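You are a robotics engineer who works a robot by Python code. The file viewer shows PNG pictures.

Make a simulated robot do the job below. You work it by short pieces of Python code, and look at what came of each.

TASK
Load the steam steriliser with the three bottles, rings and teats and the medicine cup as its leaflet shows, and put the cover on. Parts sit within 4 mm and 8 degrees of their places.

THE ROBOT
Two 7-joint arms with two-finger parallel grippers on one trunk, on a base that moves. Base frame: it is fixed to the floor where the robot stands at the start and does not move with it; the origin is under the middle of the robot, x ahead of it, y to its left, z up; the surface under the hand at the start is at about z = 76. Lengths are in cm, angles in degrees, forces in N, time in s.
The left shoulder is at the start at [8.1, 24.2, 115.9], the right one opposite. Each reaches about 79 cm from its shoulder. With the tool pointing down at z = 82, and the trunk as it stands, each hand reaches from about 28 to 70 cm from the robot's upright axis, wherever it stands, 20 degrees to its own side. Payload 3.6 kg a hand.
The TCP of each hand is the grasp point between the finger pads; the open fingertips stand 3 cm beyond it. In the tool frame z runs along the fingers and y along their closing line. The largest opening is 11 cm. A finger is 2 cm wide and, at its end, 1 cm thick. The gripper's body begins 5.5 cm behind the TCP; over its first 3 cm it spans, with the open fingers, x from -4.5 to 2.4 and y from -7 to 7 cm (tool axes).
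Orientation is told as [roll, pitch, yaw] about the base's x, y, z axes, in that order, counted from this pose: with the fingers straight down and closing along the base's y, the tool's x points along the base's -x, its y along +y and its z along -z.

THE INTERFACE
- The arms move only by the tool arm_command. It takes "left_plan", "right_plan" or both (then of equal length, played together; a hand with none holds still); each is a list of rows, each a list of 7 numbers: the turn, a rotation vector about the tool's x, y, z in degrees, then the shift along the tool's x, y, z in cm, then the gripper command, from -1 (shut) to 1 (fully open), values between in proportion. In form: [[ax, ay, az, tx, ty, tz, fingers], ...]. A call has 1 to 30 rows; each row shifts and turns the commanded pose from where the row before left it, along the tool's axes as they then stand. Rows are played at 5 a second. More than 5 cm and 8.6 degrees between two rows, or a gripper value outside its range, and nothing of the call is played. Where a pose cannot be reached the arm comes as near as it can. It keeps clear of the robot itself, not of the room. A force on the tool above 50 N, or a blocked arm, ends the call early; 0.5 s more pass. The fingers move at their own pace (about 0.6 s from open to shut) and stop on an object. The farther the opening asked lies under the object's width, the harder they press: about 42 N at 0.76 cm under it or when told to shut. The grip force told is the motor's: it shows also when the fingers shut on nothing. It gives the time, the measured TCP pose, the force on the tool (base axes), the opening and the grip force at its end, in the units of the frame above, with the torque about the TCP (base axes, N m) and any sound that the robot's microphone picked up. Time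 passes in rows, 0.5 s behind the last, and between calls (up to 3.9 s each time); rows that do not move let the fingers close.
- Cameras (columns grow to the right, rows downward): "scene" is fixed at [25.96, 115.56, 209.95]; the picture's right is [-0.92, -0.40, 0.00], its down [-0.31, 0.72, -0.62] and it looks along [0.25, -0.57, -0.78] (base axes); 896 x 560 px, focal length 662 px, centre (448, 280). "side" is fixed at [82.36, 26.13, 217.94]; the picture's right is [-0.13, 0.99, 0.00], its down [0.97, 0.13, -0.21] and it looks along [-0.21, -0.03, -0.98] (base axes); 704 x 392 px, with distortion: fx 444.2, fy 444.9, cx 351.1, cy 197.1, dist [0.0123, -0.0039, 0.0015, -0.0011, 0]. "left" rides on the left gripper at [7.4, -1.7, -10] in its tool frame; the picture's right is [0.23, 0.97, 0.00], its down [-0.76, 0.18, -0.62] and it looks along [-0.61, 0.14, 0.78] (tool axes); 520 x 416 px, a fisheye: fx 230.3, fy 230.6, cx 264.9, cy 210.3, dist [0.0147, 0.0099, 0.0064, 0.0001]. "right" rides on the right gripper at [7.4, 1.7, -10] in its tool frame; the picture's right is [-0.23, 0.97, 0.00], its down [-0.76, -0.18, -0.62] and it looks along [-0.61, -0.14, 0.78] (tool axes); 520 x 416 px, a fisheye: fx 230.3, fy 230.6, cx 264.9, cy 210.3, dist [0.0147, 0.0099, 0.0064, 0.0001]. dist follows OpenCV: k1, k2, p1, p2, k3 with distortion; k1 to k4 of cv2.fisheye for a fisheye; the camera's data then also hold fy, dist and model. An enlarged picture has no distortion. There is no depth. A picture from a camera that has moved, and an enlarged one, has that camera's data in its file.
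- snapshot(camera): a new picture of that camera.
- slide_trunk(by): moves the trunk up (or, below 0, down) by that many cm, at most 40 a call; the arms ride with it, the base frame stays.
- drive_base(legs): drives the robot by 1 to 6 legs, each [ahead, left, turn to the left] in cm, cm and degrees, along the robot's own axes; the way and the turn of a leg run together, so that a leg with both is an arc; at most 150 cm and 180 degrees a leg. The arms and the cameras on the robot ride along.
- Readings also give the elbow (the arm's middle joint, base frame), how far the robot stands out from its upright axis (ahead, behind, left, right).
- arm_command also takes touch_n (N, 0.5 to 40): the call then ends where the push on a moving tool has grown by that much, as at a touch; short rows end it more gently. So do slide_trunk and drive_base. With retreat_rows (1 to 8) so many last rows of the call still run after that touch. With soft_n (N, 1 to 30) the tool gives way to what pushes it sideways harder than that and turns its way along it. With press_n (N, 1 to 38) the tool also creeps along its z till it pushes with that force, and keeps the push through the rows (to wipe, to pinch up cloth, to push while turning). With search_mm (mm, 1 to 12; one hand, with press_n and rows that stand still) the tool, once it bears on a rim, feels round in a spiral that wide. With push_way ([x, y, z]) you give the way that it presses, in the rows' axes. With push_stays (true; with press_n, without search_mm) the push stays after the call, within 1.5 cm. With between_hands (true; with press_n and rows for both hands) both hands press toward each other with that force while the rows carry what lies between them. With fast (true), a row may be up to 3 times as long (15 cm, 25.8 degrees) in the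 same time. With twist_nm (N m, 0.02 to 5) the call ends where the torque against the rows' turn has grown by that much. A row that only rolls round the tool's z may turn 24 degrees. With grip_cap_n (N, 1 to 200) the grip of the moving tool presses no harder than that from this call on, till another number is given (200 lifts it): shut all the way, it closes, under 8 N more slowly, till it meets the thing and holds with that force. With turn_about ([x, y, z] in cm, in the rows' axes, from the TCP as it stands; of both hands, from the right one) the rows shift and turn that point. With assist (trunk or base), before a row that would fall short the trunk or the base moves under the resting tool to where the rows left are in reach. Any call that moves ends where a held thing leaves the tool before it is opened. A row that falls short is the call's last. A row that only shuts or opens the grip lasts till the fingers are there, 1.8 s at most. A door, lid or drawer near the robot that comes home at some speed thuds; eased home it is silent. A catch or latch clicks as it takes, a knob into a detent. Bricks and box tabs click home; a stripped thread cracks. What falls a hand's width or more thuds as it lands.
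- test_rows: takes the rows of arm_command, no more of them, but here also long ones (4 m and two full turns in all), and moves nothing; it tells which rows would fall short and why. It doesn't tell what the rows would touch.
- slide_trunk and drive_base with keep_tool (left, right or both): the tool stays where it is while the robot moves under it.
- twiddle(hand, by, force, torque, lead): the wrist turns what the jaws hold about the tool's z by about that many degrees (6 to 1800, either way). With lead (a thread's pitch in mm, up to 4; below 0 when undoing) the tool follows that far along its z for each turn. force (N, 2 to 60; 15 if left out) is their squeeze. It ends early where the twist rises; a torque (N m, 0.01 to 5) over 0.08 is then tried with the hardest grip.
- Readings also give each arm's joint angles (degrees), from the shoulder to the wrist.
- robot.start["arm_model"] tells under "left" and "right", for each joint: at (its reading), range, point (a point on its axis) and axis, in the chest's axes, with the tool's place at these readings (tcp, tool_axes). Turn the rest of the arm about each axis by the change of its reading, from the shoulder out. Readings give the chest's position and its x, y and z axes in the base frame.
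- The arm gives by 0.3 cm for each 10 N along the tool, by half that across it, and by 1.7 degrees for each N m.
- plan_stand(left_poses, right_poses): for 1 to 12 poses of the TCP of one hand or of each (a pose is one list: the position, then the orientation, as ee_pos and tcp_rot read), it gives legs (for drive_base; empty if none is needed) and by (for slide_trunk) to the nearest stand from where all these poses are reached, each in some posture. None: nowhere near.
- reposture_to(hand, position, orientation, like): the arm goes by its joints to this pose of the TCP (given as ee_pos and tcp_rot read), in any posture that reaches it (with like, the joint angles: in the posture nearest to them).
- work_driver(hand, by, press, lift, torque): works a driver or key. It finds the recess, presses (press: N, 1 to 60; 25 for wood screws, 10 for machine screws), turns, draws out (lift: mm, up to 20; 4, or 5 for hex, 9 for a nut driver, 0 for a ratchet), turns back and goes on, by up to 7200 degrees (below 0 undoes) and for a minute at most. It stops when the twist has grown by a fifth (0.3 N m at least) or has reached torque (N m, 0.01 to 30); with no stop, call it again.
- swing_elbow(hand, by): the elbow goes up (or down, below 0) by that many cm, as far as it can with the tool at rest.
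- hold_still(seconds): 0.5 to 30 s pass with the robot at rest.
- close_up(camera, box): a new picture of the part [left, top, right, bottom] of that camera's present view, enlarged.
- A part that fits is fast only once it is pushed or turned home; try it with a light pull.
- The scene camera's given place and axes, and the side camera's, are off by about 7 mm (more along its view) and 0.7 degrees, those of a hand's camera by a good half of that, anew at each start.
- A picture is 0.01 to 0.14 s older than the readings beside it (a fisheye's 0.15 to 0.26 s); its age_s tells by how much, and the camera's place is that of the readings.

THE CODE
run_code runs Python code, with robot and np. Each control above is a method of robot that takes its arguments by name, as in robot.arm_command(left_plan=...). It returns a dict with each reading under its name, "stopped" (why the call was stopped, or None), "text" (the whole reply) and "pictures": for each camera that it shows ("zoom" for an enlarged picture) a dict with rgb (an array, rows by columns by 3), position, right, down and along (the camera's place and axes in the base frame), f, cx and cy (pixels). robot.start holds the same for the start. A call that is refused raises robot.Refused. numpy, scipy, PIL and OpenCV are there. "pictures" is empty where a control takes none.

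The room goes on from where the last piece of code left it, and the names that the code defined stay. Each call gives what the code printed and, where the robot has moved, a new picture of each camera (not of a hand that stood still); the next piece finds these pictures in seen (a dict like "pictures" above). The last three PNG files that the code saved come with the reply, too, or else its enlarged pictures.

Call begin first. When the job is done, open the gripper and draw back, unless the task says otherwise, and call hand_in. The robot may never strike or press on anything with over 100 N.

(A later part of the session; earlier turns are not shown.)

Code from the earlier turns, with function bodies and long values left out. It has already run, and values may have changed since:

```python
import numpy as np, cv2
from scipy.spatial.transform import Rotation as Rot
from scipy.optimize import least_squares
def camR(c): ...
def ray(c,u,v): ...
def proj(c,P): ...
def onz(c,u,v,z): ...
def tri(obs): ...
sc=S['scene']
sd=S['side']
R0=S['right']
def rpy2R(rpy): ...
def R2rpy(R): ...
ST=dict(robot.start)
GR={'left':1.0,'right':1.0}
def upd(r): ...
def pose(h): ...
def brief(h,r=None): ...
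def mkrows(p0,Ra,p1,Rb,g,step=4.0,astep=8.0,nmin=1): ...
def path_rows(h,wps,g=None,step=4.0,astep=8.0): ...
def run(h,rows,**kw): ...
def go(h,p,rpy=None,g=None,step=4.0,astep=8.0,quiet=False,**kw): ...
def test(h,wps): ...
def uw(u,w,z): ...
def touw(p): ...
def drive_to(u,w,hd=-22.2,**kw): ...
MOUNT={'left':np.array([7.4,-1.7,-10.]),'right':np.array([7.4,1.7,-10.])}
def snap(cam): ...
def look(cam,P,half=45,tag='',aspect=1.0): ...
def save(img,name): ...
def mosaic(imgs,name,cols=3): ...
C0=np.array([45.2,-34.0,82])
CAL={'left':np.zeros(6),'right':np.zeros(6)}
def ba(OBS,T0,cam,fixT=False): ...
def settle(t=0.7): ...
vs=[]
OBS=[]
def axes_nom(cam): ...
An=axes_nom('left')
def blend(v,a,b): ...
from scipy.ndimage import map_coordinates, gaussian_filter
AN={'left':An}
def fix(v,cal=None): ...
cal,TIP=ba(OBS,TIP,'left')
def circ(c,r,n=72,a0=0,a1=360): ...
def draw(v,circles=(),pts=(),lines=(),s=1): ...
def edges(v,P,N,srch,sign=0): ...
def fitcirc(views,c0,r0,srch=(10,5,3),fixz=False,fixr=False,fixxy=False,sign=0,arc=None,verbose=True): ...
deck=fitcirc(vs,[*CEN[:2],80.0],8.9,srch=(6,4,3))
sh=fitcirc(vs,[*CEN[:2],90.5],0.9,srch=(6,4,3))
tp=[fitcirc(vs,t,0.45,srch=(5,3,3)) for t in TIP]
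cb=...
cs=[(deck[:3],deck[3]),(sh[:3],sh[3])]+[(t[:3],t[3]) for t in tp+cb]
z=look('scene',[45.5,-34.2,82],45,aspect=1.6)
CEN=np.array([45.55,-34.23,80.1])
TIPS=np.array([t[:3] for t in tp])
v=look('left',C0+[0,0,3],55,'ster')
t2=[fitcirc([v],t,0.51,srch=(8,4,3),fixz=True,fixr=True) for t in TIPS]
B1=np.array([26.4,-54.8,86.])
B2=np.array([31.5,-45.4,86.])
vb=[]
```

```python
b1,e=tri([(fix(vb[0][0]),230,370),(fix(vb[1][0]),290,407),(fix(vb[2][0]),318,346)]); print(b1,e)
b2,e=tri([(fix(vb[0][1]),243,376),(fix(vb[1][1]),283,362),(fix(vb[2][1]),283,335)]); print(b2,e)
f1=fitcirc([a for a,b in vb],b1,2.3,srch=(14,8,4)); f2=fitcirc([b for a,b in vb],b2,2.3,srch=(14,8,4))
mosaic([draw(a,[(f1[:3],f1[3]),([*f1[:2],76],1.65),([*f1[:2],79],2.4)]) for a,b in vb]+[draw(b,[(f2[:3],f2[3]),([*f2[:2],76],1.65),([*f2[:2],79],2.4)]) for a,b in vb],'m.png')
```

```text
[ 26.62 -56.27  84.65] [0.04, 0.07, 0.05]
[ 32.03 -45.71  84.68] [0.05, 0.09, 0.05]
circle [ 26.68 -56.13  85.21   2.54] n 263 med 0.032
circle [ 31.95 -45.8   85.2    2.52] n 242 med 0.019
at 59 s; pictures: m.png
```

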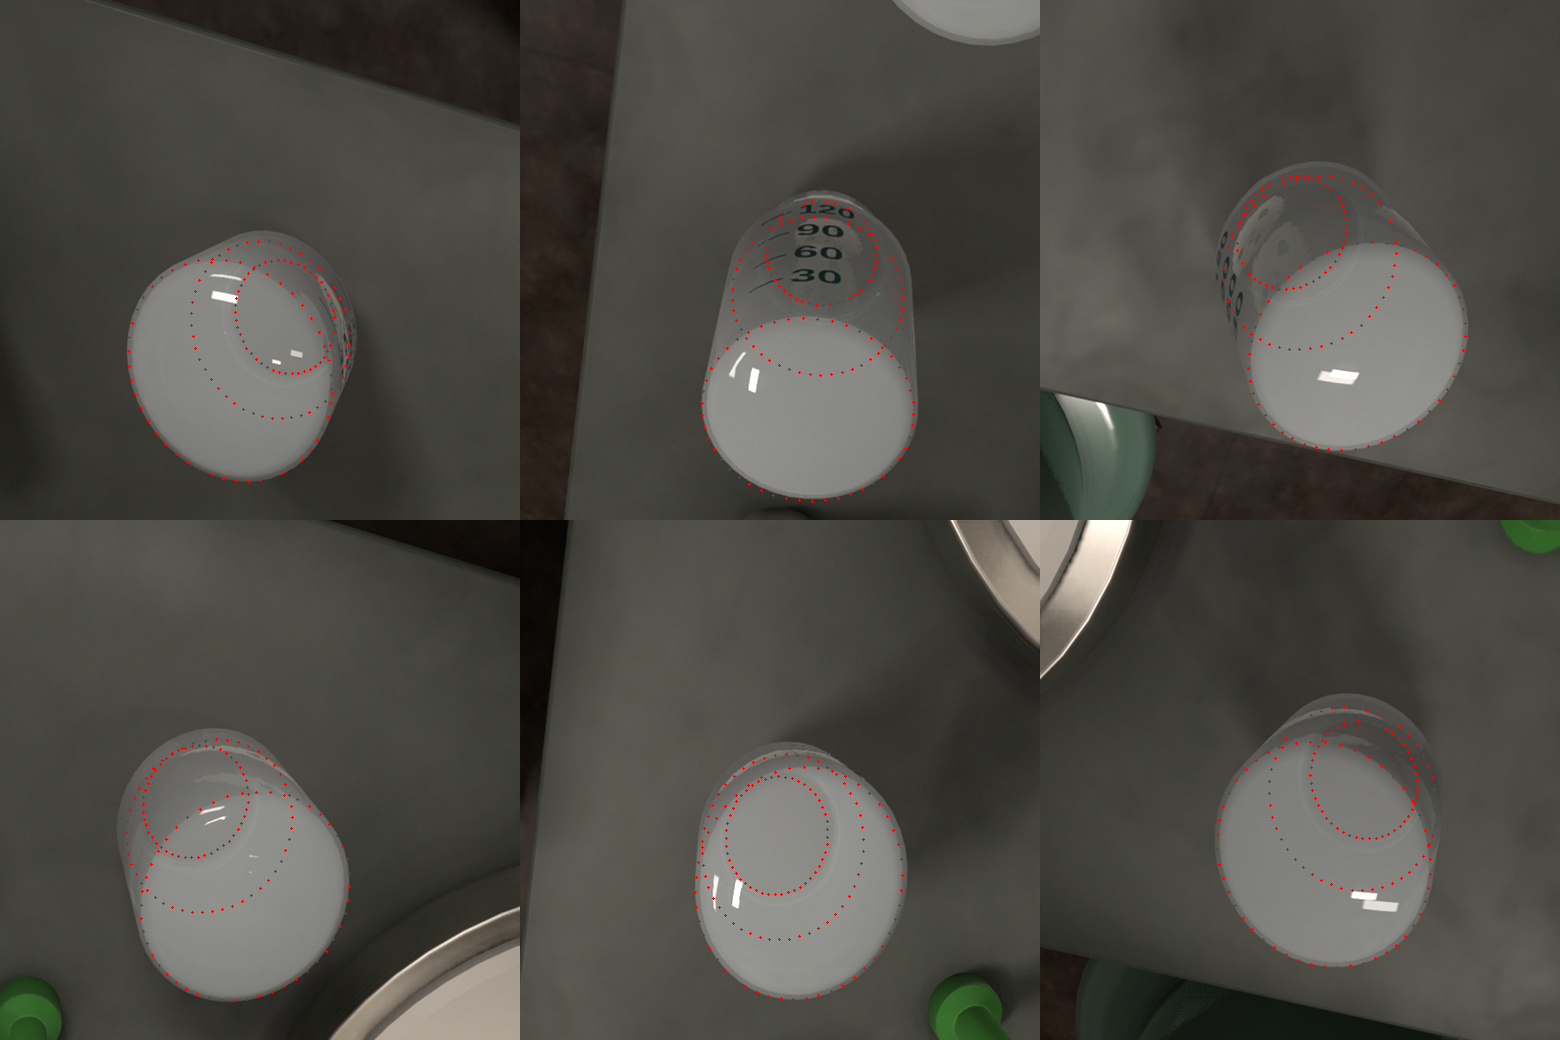

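```python
def gw(w): return float(np.clip(w/5.5-1,-1,1))
def wrap(c,cam,h=None):
    z=dict(c); z['cam']=cam
    if cam in GR: z['tp'],z['tR']=pose(cam)
    return z
vf=wrap(seen['left'],'left')
vR=dict(R0); 
print('white post',tri([(fix(vf),408,175),(R0,107,125)]),tri([(fix(vf),408,175),(sd,83,62)]))
print('green peg',tri([(fix(vf),273,53),(R0,204,168)]))
print(onz(fix(vf),376,138,76))
p,R=pose('left')
tips=[p+R@np.array([x,y,3]) for x in(-1,1) for y in(-5.5,5.5)]
a=look('left',p+R@np.array([0,-5.5,2]),35); b=look('left',p+R@np.array([0,5.5,2]),35)
mosaic([draw(a,pts=tips),draw(b,pts=tips)],'m.png')
go('left',[*f2[:2],92],[0,0,-22],g=gw(7.6)); settle()
v=look('left',f2[:3],70); x=fitcirc([v],f2[:3],f2[3],fixz=True,fixr=True)
save(draw(v,[(f2[:3],f2[3])]),'s.png')
```

```text
white post (array([ 23.21, -66.53,  88.02]), [0.21, 0.21]) (array([ 20.06, -70.59,  83.77]), [0.61, 0.61])
green peg (array([ 37.82, -51.62,  86.71]), [0.06, 0.06])
[ 23.25 -67.5   76.  ]
left pos [ 31.88 -45.94  91.87] rot [ -0.1  -0.3 -21.8] F [ 0.  -0.3  0.2] T [0.   0.03 0.04] w 7.58 g 0.0 stop None
   > left joints allow a turn about the tool's z of: [320.0, -100.0]
circle [ 32.06 -45.91  85.2    2.52] n 79 med 0.017
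at 65 s; pictures: scene, left, side, m.png, s.png
```

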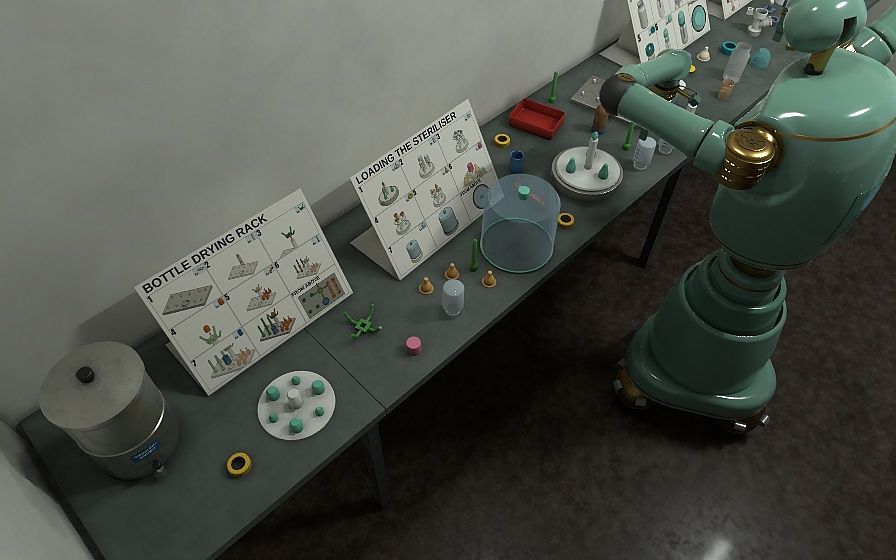

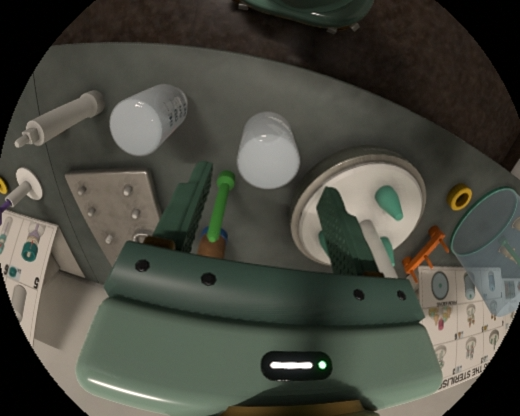

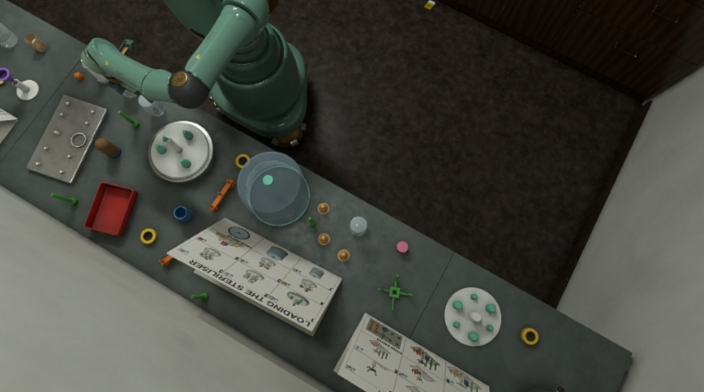

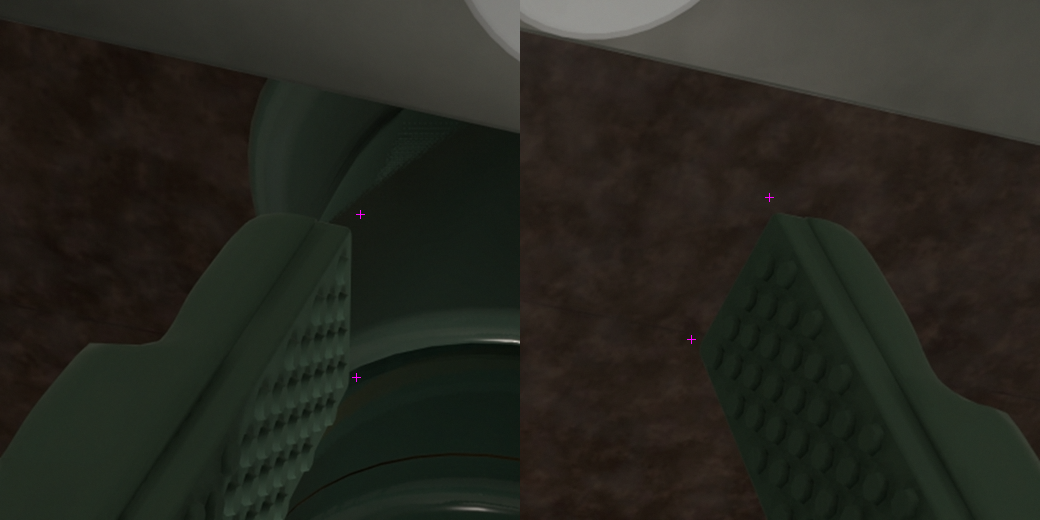

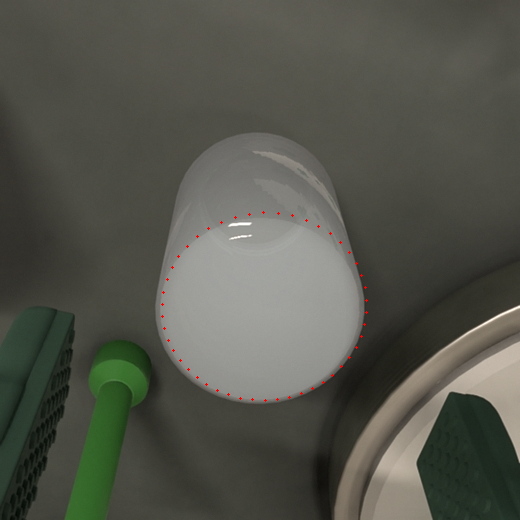

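```python
def grip(h,g=-1,cap=None,n=2):
    kw={} if cap is None else {'grip_cap_n':cap}
    r=run(h,[[0,0,0,0,0,0,g]]*n,**kw); brief(h,r); return r
BP2=np.array([32.0,-45.85])
r=go('left',[*BP2,85.0],[0,0,-22],touch_n=5,step=1.5)
if not r['stopped']:
    grip('left',-1,cap=15,n=3)
    settle(); brief('left'); pg,Rg=pose('left')
    v1=look('left',[*BP2,85.2],80)
    go('left',[*pg[:2],88],None,step=1.0); go('left',[*pg[:2],104],None,step=3); settle(); brief('left')
    p,R=pose('left'); v2=look('left',p,80)
    mosaic([draw(v1,[([*BP2,85.2],2.52)]),draw(v2,[(p+[0,0,85.2-pg[2]],2.52)])],'m.png')
```

```text
left pos [ 31.98 -45.82  84.96] rot [  0.   -0.2 -22.1] F [ 0.3 -0.6 -0.3] T [0.03 0.03 0.01] w 7.58 g 0.1 stop None
   > left joints allow a turn about the tool's z of: [300.0, -60.0]
left pos [ 32.09 -45.82  84.87] rot [ -0.2   0.3 -21.9] F [-0.7 -0.4  0.4] T [ 0.03 -0.02  0.  ] w 5.12 g 12.5 stop None
   > left joints allow a turn about the tool's z of: [300.0, -60.0]
left pos [ 32.08 -45.83  84.88] rot [ -0.2   0.3 -21.9] F [-0.2  0.  -1.8] T [-0.02 -0.03 -0.02] w 5.12 g 13.2 stop None
left pos [ 31.9  -45.76  88.05] rot [ -0.2   0.2 -21.9] F [ 0.2  0.  -0.8] T [-0.01  0.    0.02] w 5.12 g 12.5 stop None
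   > left joints allow a turn about the tool's z of: [310.0, -90.0]
left pos [ 32.05 -45.89 104.14] rot [ -0.2   0.  -21.9] F [0.2 0.4 0. ] T [-0.02  0.    0.03] w 4.91 g 12.3 stop None
   > left joints allow a turn about the tool's z of: [330.0, -90.0]
left pos [ 32.06 -45.91 104.1 ] rot [ -0.2   0.  -21.9] F [ 0.3 -0.1  0. ] T [0.01 0.   0.03] w 4.91 g 12.0 stop None
at 75 s; pictures: scene, left, side, m.png
```

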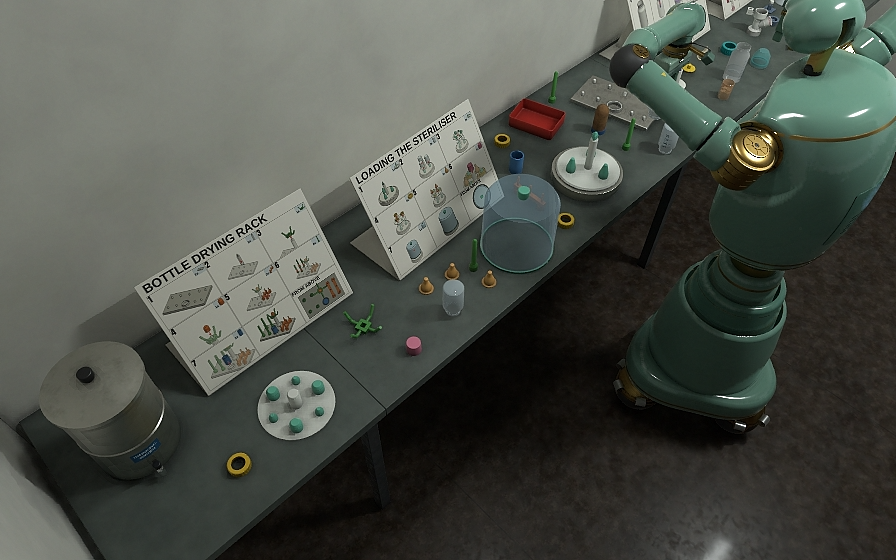

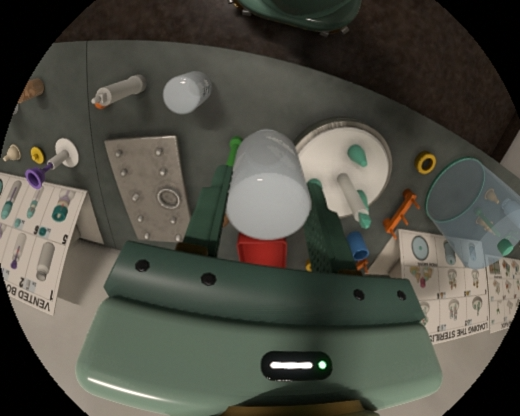

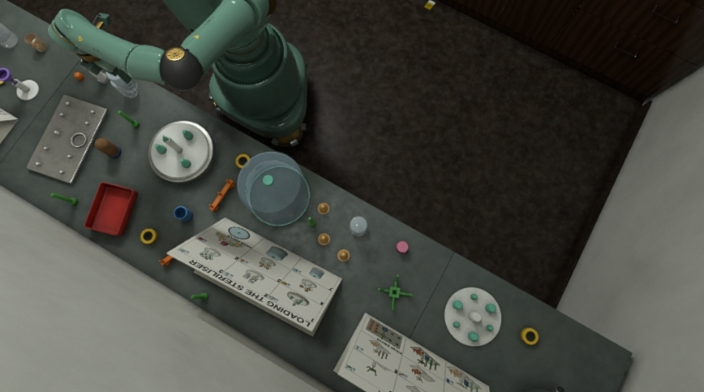

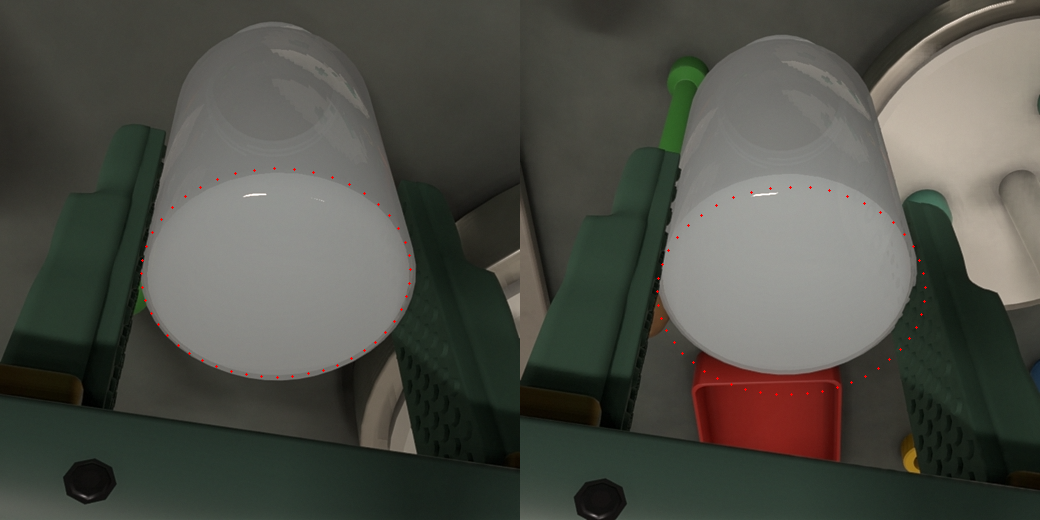

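```python
def intool(v,x): return (x[:3]-v['tp'])@v['tR']
x1=fitcirc([v1],[*BP2,85.2],2.52,fixr=True,srch=(10,6,3)); print(intool(v1,x1))
x2=fitcirc([v2],v2['tp']+[0,0,-0.3],2.52,fixr=True,srch=(14,8,3)); print(intool(v2,x2))
settle(1.0); brief('left'); v3=look('left',pose('left')[0],80)
x3=fitcirc([v3],v3['tp']+[0,0,-0.3],2.52,fixr=True,srch=(14,8,3)); print(intool(v3,x3))
z=look('right',pose('left')[0]-[0,0,4],50)
def body(x,ztop): return [(x[:3],x[3]),(x[:3]-[0,0,6.3],2.6),(x[:3]-[0,0,9.3],1.9)]
mosaic([draw(v1,body(x1,0)),draw(v2,body(x2,0)),draw(v3,body(x3,0)),z['rgb']],'m.png',2)
```

```text
circle [ 32.08 -45.82  85.22   2.52] n 82 med 0.01
[ 0.01  0.   -0.34]
circle [ 32.24 -46.02 103.64   2.52] n 85 med 0.009
[-0.21 -0.03  0.46]
left pos [ 32.06 -45.91 104.1 ] rot [ -0.2   0.  -21.9] F [-0.4 -0.3  0. ] T [-0.01  0.   -0.02] w 4.91 g 11.7 stop None
circle [ 32.24 -46.02 103.65   2.52] n 84 med 0.01
[-0.21 -0.04  0.45]
at 76 s; pictures: scene, side, m.png
```

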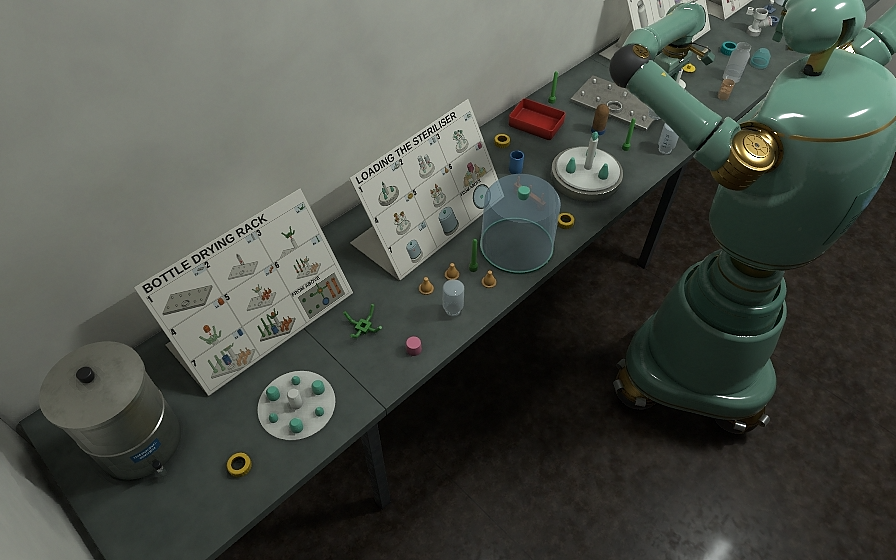

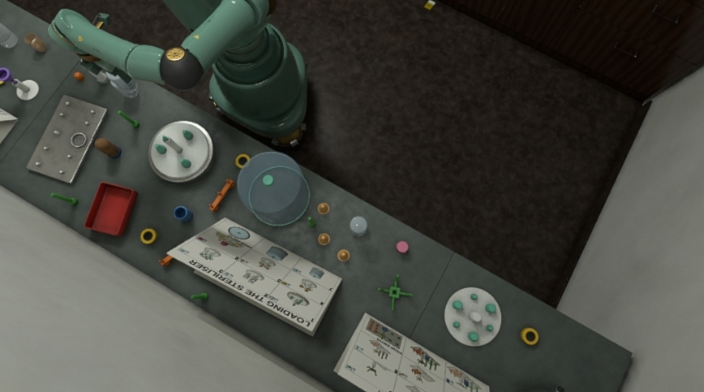

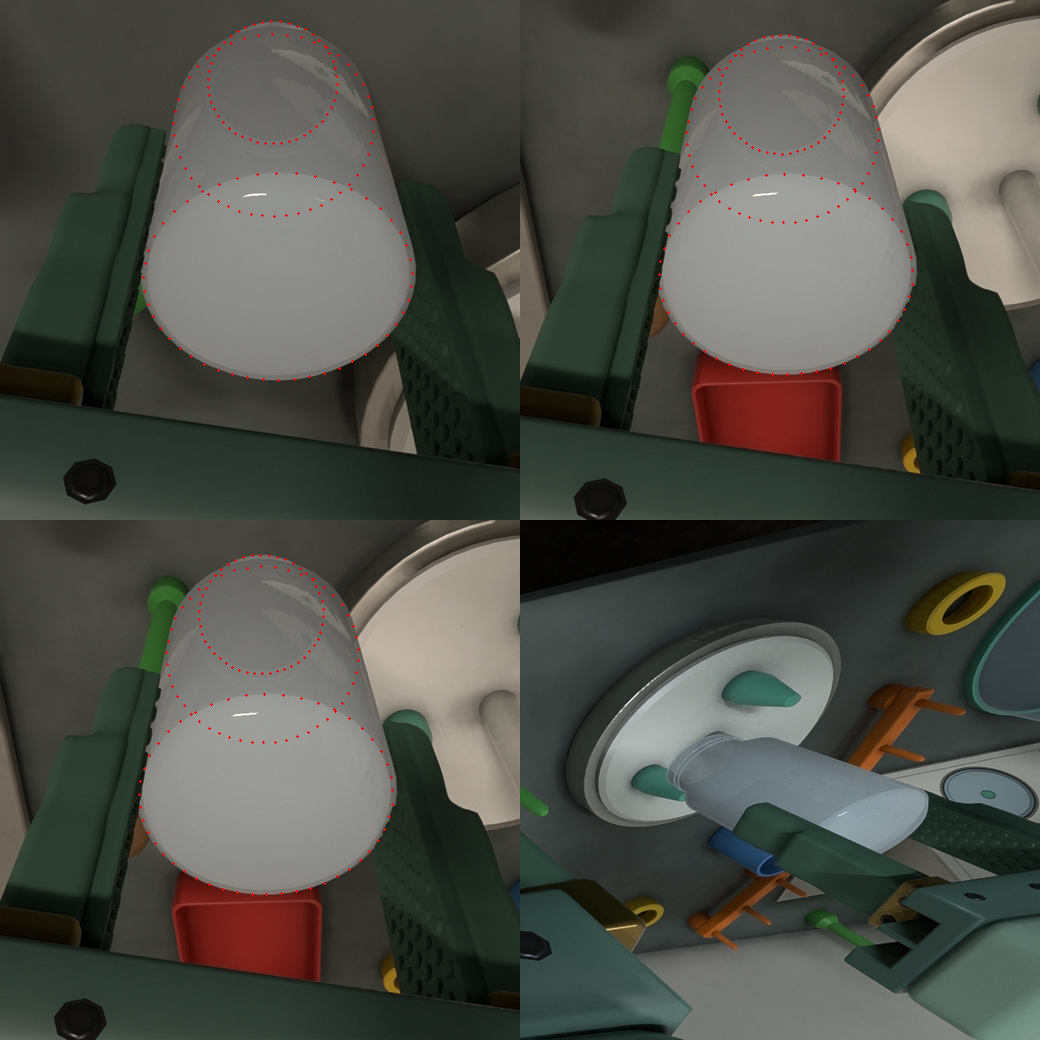

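```python
def held(r,zoff,half=80,srch=(14,8,3),h='left',**kw):
    settle(0.6); p,R=pose(h); v=look(h,p+R@np.array([0,0,zoff]),half)
    x=fitcirc([v],p+R@np.array([0,0,zoff]),r,fixr=True,srch=srch,verbose=False,**kw); o=intool(v,x); print('in tool',o,'world',x[:3],'w',ST[h+'_width']); return v,x,o
def over(tgt,o,yaw,z):
    R=rpy2R([0,0,yaw]); p=np.array([tgt[0],tgt[1],0])-R@np.array([o[0],o[1],0]); p[2]=z; return p
o=intool(v3,x3)
go('left',over(TIPS[1],o,-82,104),[0,0,-82],step=1.5,astep=5)
go('left',over(TIPS[1],o,-82,96),[0,0,-82],step=1.0)
v,x,o=held(2.52,0.45); print(x[:2]-TIPS[1][:2])
z=look('scene',[*TIPS[1][:2],86],35,aspect=1.6)
z2=look('right',[*TIPS[1][:2],86],40)
mosaic([draw(v,body(x,0)),z2['rgb']],'m.png',2); save(z['rgb'],'s.png')
```

```text
left pos [ 46.32 -39.36 103.82] rot [ -0.1   0.1 -82. ] F [ 0.2  0.2 -1. ] T [ 0.   -0.02  0.  ] w 4.91 g 11.9 stop None
   > left joints allow a turn about the tool's z of: [240.0, -170.0]
left pos [ 46.35 -39.43  96.27] rot [ -0.2   0.1 -81.9] F [-0.4  0.1 -0.1] T [ 0.01 -0.03  0.01] w 4.91 g 12.5 stop None
   > left joints allow a turn about the tool's z of: [240.0, -170.0]
in tool [-0.19 -0.05  0.51] world [ 46.31 -39.61  95.8 ] w 4.91
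[ 0.01 -0.03]
at 82 s; pictures: scene, left, side, m.png, s.png
```

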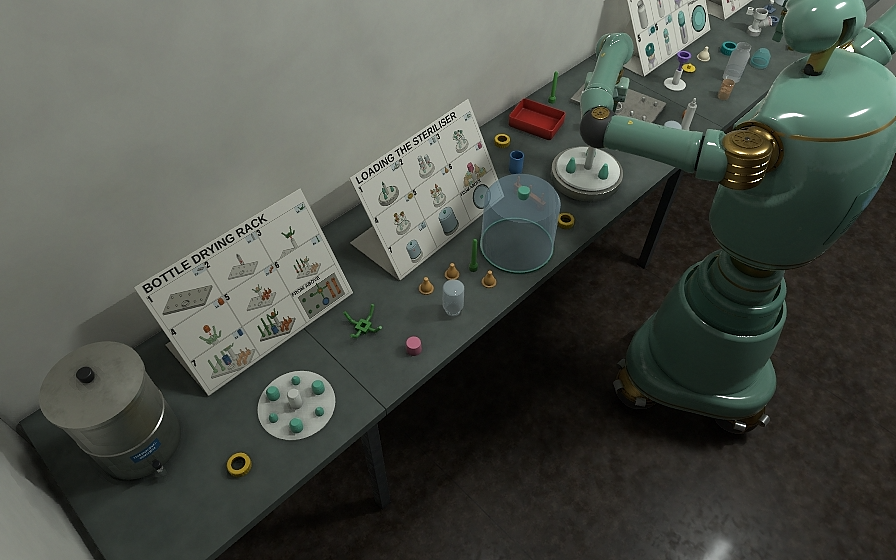

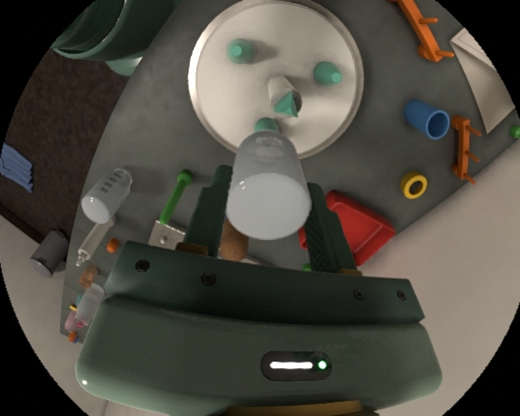

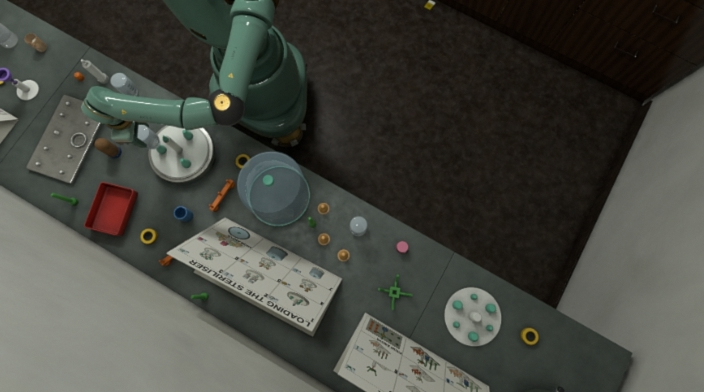

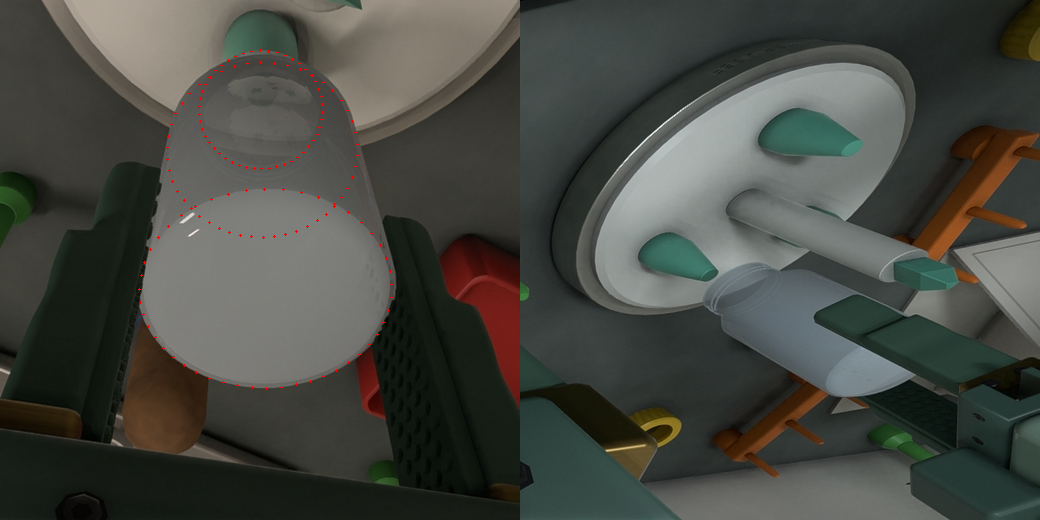

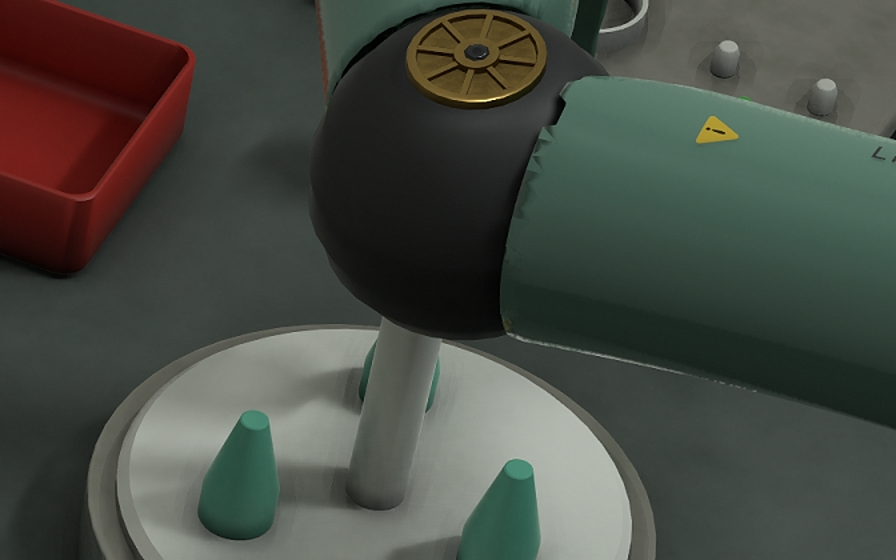

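```python
r=go('left',over(TIPS[1],o,-82,90.6),[0,0,-82],step=0.5,touch_n=3)
if not r['stopped']:
    r=go('left',over(TIPS[1],o,-82,89.3),[0,0,-82],step=0.15,touch_n=2.5)
v,x,o2=held(2.52,0.45); print(x[:2]-TIPS[1][:2]); brief('left')
z2=look('right',[*TIPS[1][:2],83],30)
mosaic([draw(v,body(x,0)),z2['rgb']],'m.png',2)
```

```text
left pos [ 46.36 -39.19  90.29] rot [ -0.1  -0.4 -82. ] F [-0.2 -0.2 -0.7] T [ 0.01 -0.01  0.01] w 4.91 g 12.3 stop None
   > left joints allow a turn about the tool's z of: [230.0, -140.0]
left pos [ 46.32 -39.47  89.9 ] rot [  0.4   0.4 -81.9] F [-1.3  0.5  1.6] T [ 0.02  0.01 -0.01] w 4.91 g 12.5 stop stopped in row 6 (left hand): the force on the tool changed by as much as was asked; the commanded pose now lies on the row's line, as far along as the tool got
   > left joints allow a turn about the tool's z of: [230.0, -140.0]
   > stopped in row 6 (left hand): the force on the tool changed by as much as was asked; the commanded pose now lies on the row's line, as far along as the tool got
in tool [-0.16 -0.02  0.52] world [ 46.33 -39.63  89.38] w 4.91
[ 0.04 -0.05]
left pos [ 46.33 -39.47  89.9 ] rot [  0.3   0.3 -82. ] F [-0.1  0.3  1.8] T [-0.04  0.02  0.01] w 4.91 g 12.1 stop None
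at 87 s; pictures: scene, left, side, m.png
```

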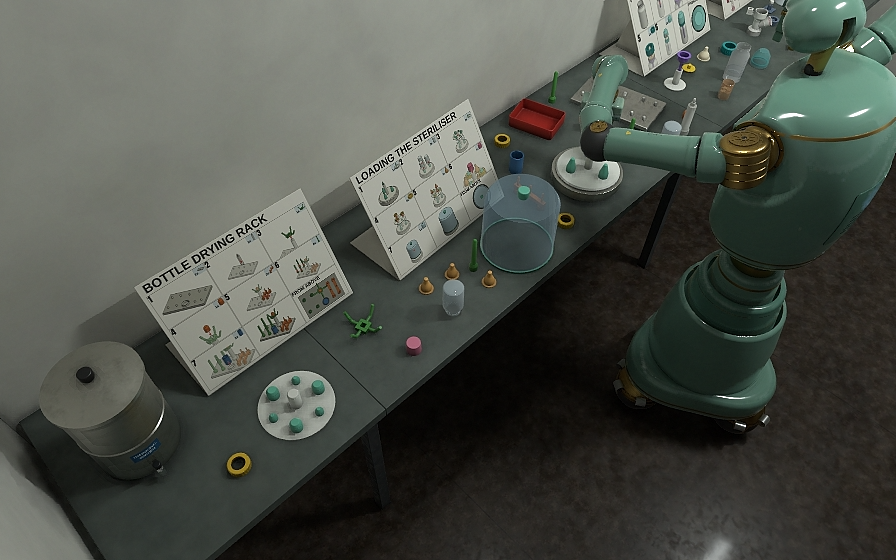

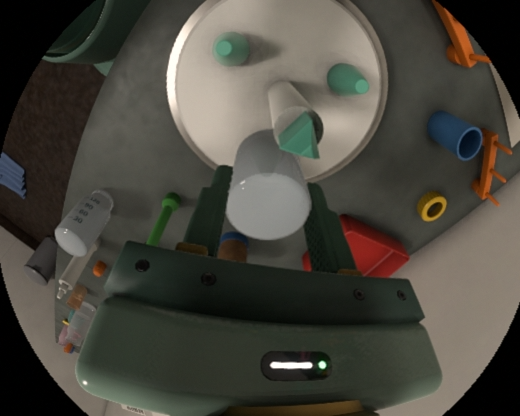

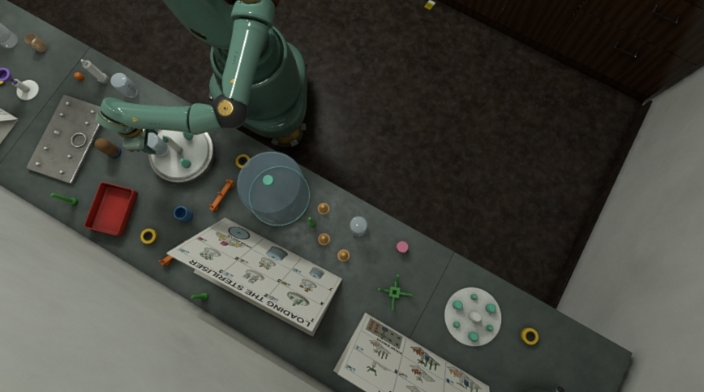

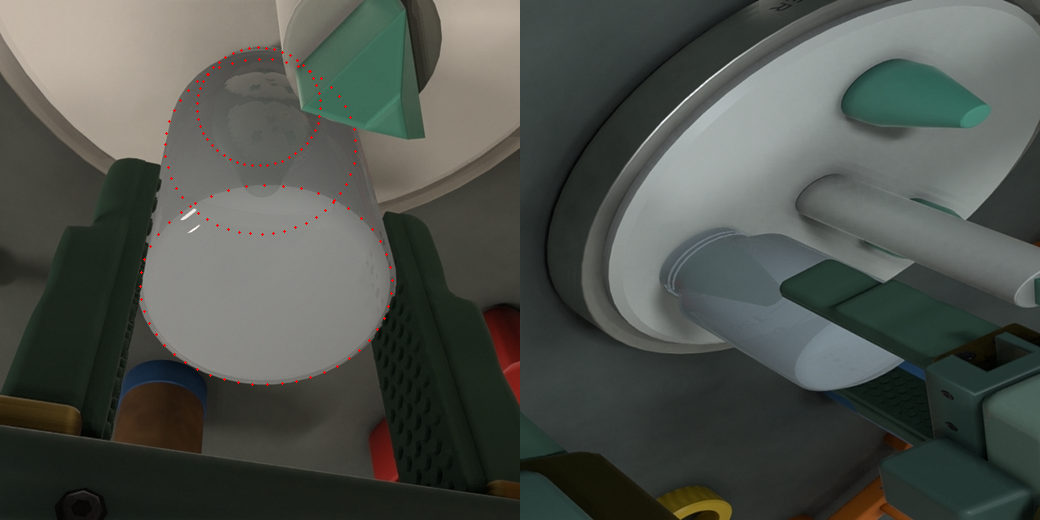

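```python
import builtins
def brief(h,r=None):
    print(h,'pos',np.array(ST[h+'_ee_pos']),'rot',np.array(ST[h+'_tcp_rot']),'F',np.array(ST[h+'_ft_force']),'w',ST[h+'_width'],'g',ST[h+'_gripper_force'],'stop',(ST.get('stopped') or '')[:90])
    if r is not None:
        for l in r['text'].split('\n'):
            if not any(l.startswith(k) for k in ('t:','left_','right_','trunk travel','robot x','stands out','chest','at ','left joints allow','right joints allow','stopped in row')): print('   >',l)
def up(h,dz,step=1.5,**kw):
    p,R=pose(h); n=int(np.ceil(abs(dz)/step)); t=R.T@np.array([0,0,dz/n])
    r=run(h,[[0,0,0,*map(float,t),GR[h]]]*n,**kw); brief(h,r); return r
grip('left',gw(6.8),n=3)
up('left',6,1.0); up('left',5,2.5); settle()
v=look('left',[*TIPS[1][:2],86],60); x=fitcirc([v],[*TIPS[1][:2],89.35],2.52,fixr=True,fixz=True); print(x[:2]-TIPS[1][:2])
go('left',[*f1[:2],100],[0,0,-22],g=gw(7.4),step=3)
go('left',[*f1[:2],92],[0,0,-22],step=2); settle()
v1=look('left',f1[:3],70); x1=fitcirc([v1],f1[:3],2.52,fixz=True,fixr=True); print(x1[:2]-f1[:2])
mosaic([draw(v,body(x,0)),draw(v1,body(x1,0))],'m.png',2)
```

```text
left pos [ 46.32 -39.46  89.81] rot [  0.2   0.3 -82. ] F [-0.4  0.2 -0.1] w 6.81 g 0.0 stop 
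left pos [ 46.25 -39.38  95.7 ] rot [  0.2   0.3 -82. ] F [ 0.1  0.2 -0.1] w 6.81 g 0.1 stop 
left pos [ 46.1  -39.35 100.89] rot [  0.2   0.3 -82. ] F [-0.2  0.1  0.7] w 6.81 g 0.0 stop 
circle [ 46.14 -39.66  89.35   2.52] n 14 med 0.024
[-0.15 -0.09]
left pos [ 26.59 -56.08 100.19] rot [ -0.2  -0.1 -22. ] F [-0.5  0.5  0.3] w 7.42 g 0.0 stop 
   > heard: thud, thud, thud
left pos [ 26.72 -55.94  91.8 ] rot [  0.1  -0.2 -22.2] F [0.1 0.  0.2] w 7.42 g 0.0 stop 
circle [ 26.62 -56.05  85.21   2.52] n 80 med 0.019
[-0.05  0.08]
at 97 s; pictures: scene, left, side, m.png
```

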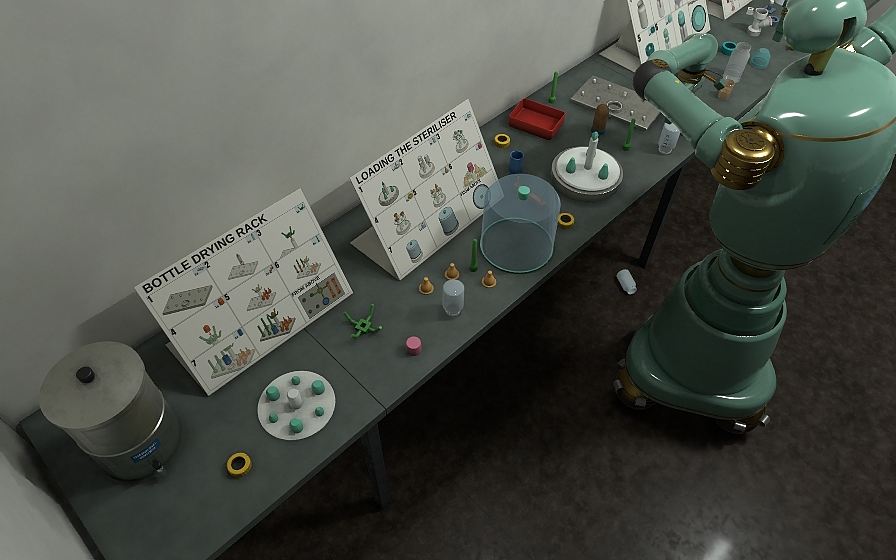

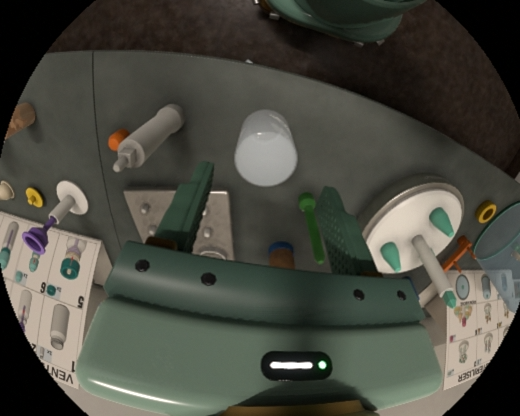

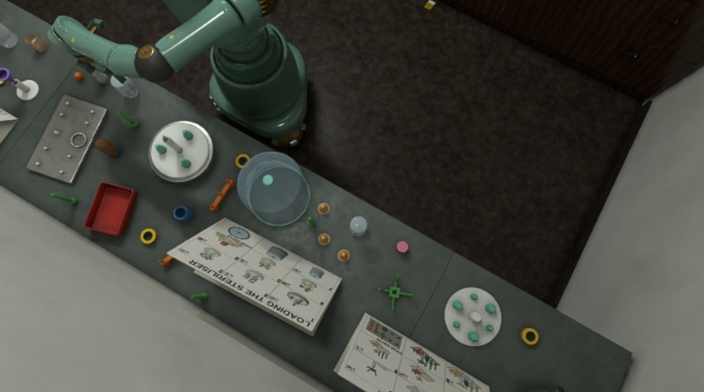

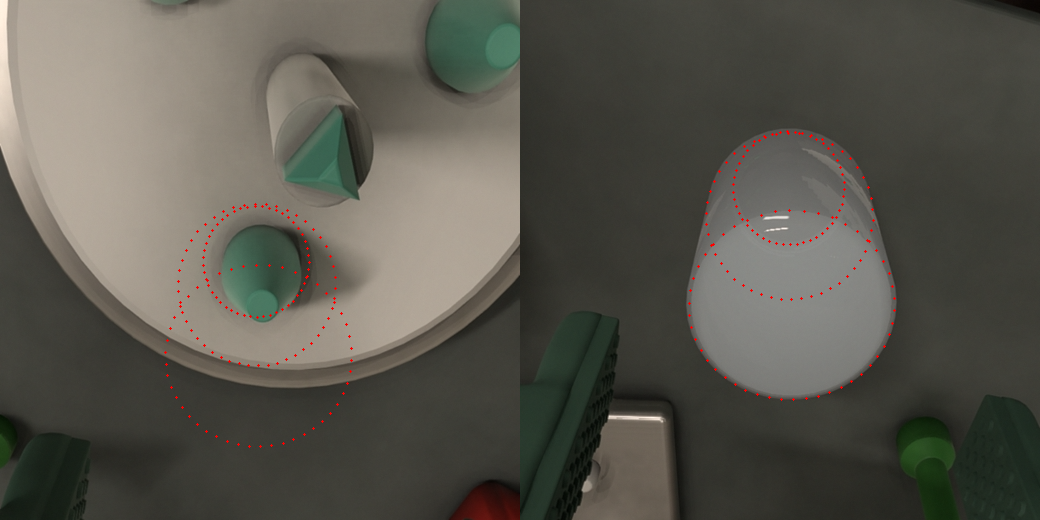

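```python
P=onz(sc,626,281,2.6); print(P,touw(P))
z=look('scene',P,25,aspect=1.6); save(z['rgb'],'s.png')
d=np.abs(seen['side']['rgb'].astype(int)-sd['rgb'].astype(int)).max(2); d2=np.abs(seen['scene']['rgb'].astype(int)-sc['rgb'].astype(int)).max(2)
mosaic([np.repeat(np.clip(d2*3,0,255)[...,None],3,2),np.repeat(np.clip(d*3,0,255)[...,None],3,2)],'m.png',2)
print(ST['trunk travel left (down, up)'],ST['chest position'],ST['chest axes'])
for rp in ([0,0,-22],[0,-30,-22],[0,-45,-22]):
    for h in('left','right'):
        r=robot.plan_stand(**{h+'_poses':[[float(P[0]),float(P[1]),4.0,*rp]]}); print(h,rp,r['text'])
```

```text
[ 26.22 -64.45   2.6 ] [ 48.63 -49.77   2.6 ]
[-27.9, 48.4] [-0.04, -29.65, 116.78] [[0.9123, -0.3742, -0.1664], [0.3796, 0.9252, 0.0003], [0.1538, -0.0634, 0.9861]]
left [0, 0, -22] legs: None
by: None
right [0, 0, -22] legs: None
by: None
left [0, -30, -22] legs: None
by: None
right [0, -30, -22] legs: None
by: None
left [0, -45, -22] legs: None
by: None
right [0, -45, -22] legs: None
by: None
at 97 s; pictures: scene, side, s.png, m.png
```

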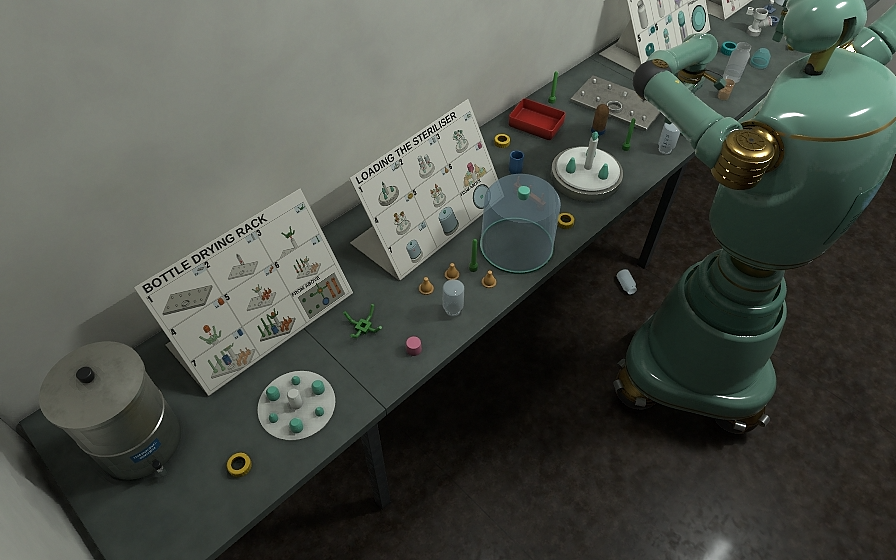

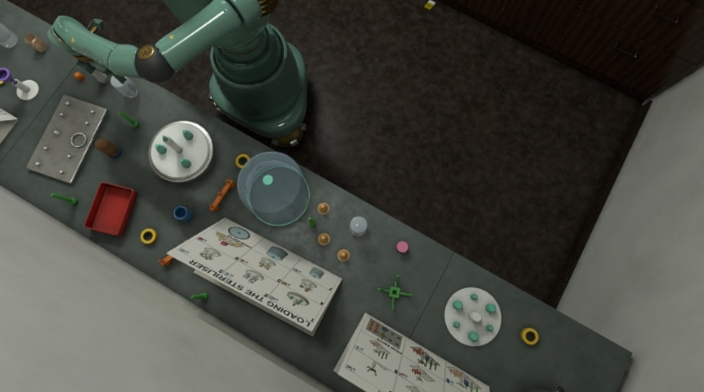

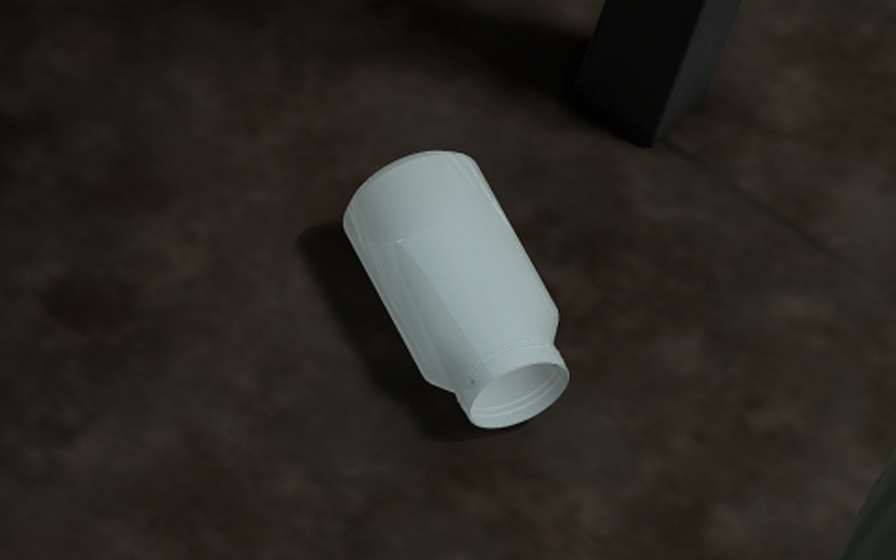

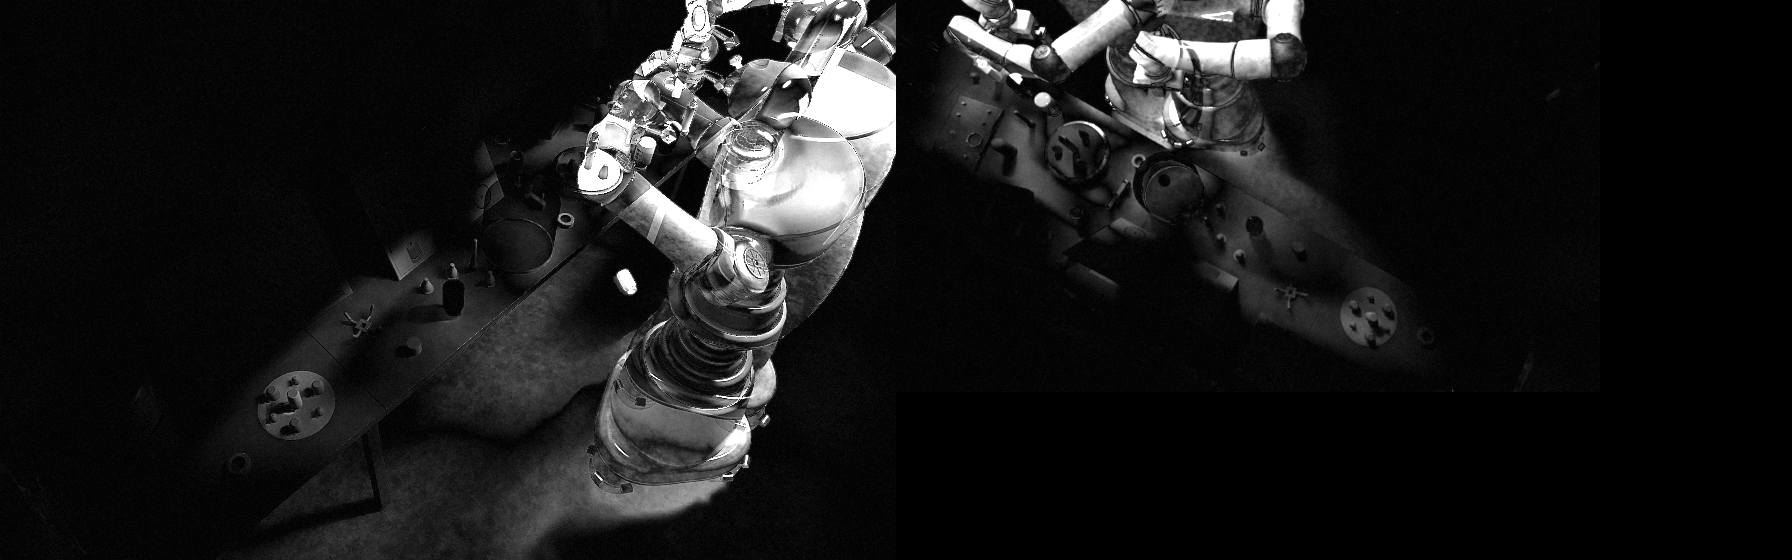

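```python
for z_ in (30,25,20,16,14,12,10,8,6):
    out=[]
    for rp in ([0,0,-22],[0,0,68],[0,-20,-22],[0,20,-22]):
        r=robot.plan_stand(left_poses=[[float(P[0]),float(P[1]),float(z_),*rp]]); out.append((r.get('legs'),r.get('by')))
    print(z_,out)
AM=robot.start['arm_model']
for h in AM:
    pts_=np.array(AM[h]['point']); print(h,np.linalg.norm(pts_[3]-pts_[1]),np.linalg.norm(pts_[5]-pts_[3]),np.linalg.norm(np.array(AM[h]['tcp'])-pts_[5]))
```

```text
30 [([[7.5, -30.0, 0.0], [0.0, 0.0, -30.0]], -20.0), ([[7.5, -30.0, 0.0], [0.0, 0.0, -30.0]], -20.0), ([[7.5, -30.0, 0.0], [0.0, 0.0, -30.0]], -20.0), ([[7.5, -15.0, 0.0], [0.0, 0.0, -60.0]], -20.0)]
25 [([[7.5, -30.0, 0.0], [0.0, 0.0, -30.0]], -20.0), ([[7.5, -30.0, 0.0], [0.0, 0.0, -30.0]], -20.0), ([[7.5, -30.0, 0.0], [0.0, 0.0, -30.0]], -20.0), ([[7.5, -15.0, 0.0], [0.0, 0.0, -60.0]], -20.0)]
20 [([[7.5, -22.5, 0.0], [0.0, 0.0, -60.0]], -20.0), ([[7.5, -22.5, 0.0], [0.0, 0.0, -60.0]], -20.0), (None, None), (None, None)]
16 [(None, None), (None, None), (None, None), (None, None)]
14 [(None, None), (None, None), (None, None), (None, None)]
12 [(None, None), (None, None), (None, None), (None, None)]
10 [(None, None), (None, None), (None, None), (None, None)]
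8 [(None, None), (None, None), (None, None), (None, None)]
6 [(None, None), (None, None), (None, None), (None, None)]
left 31.32969996664507 28.94877890343563 19.001739394066007
right 31.337723274035085 28.950215888659624 19.00345758013525
at 97 s; pictures: scene, side
```

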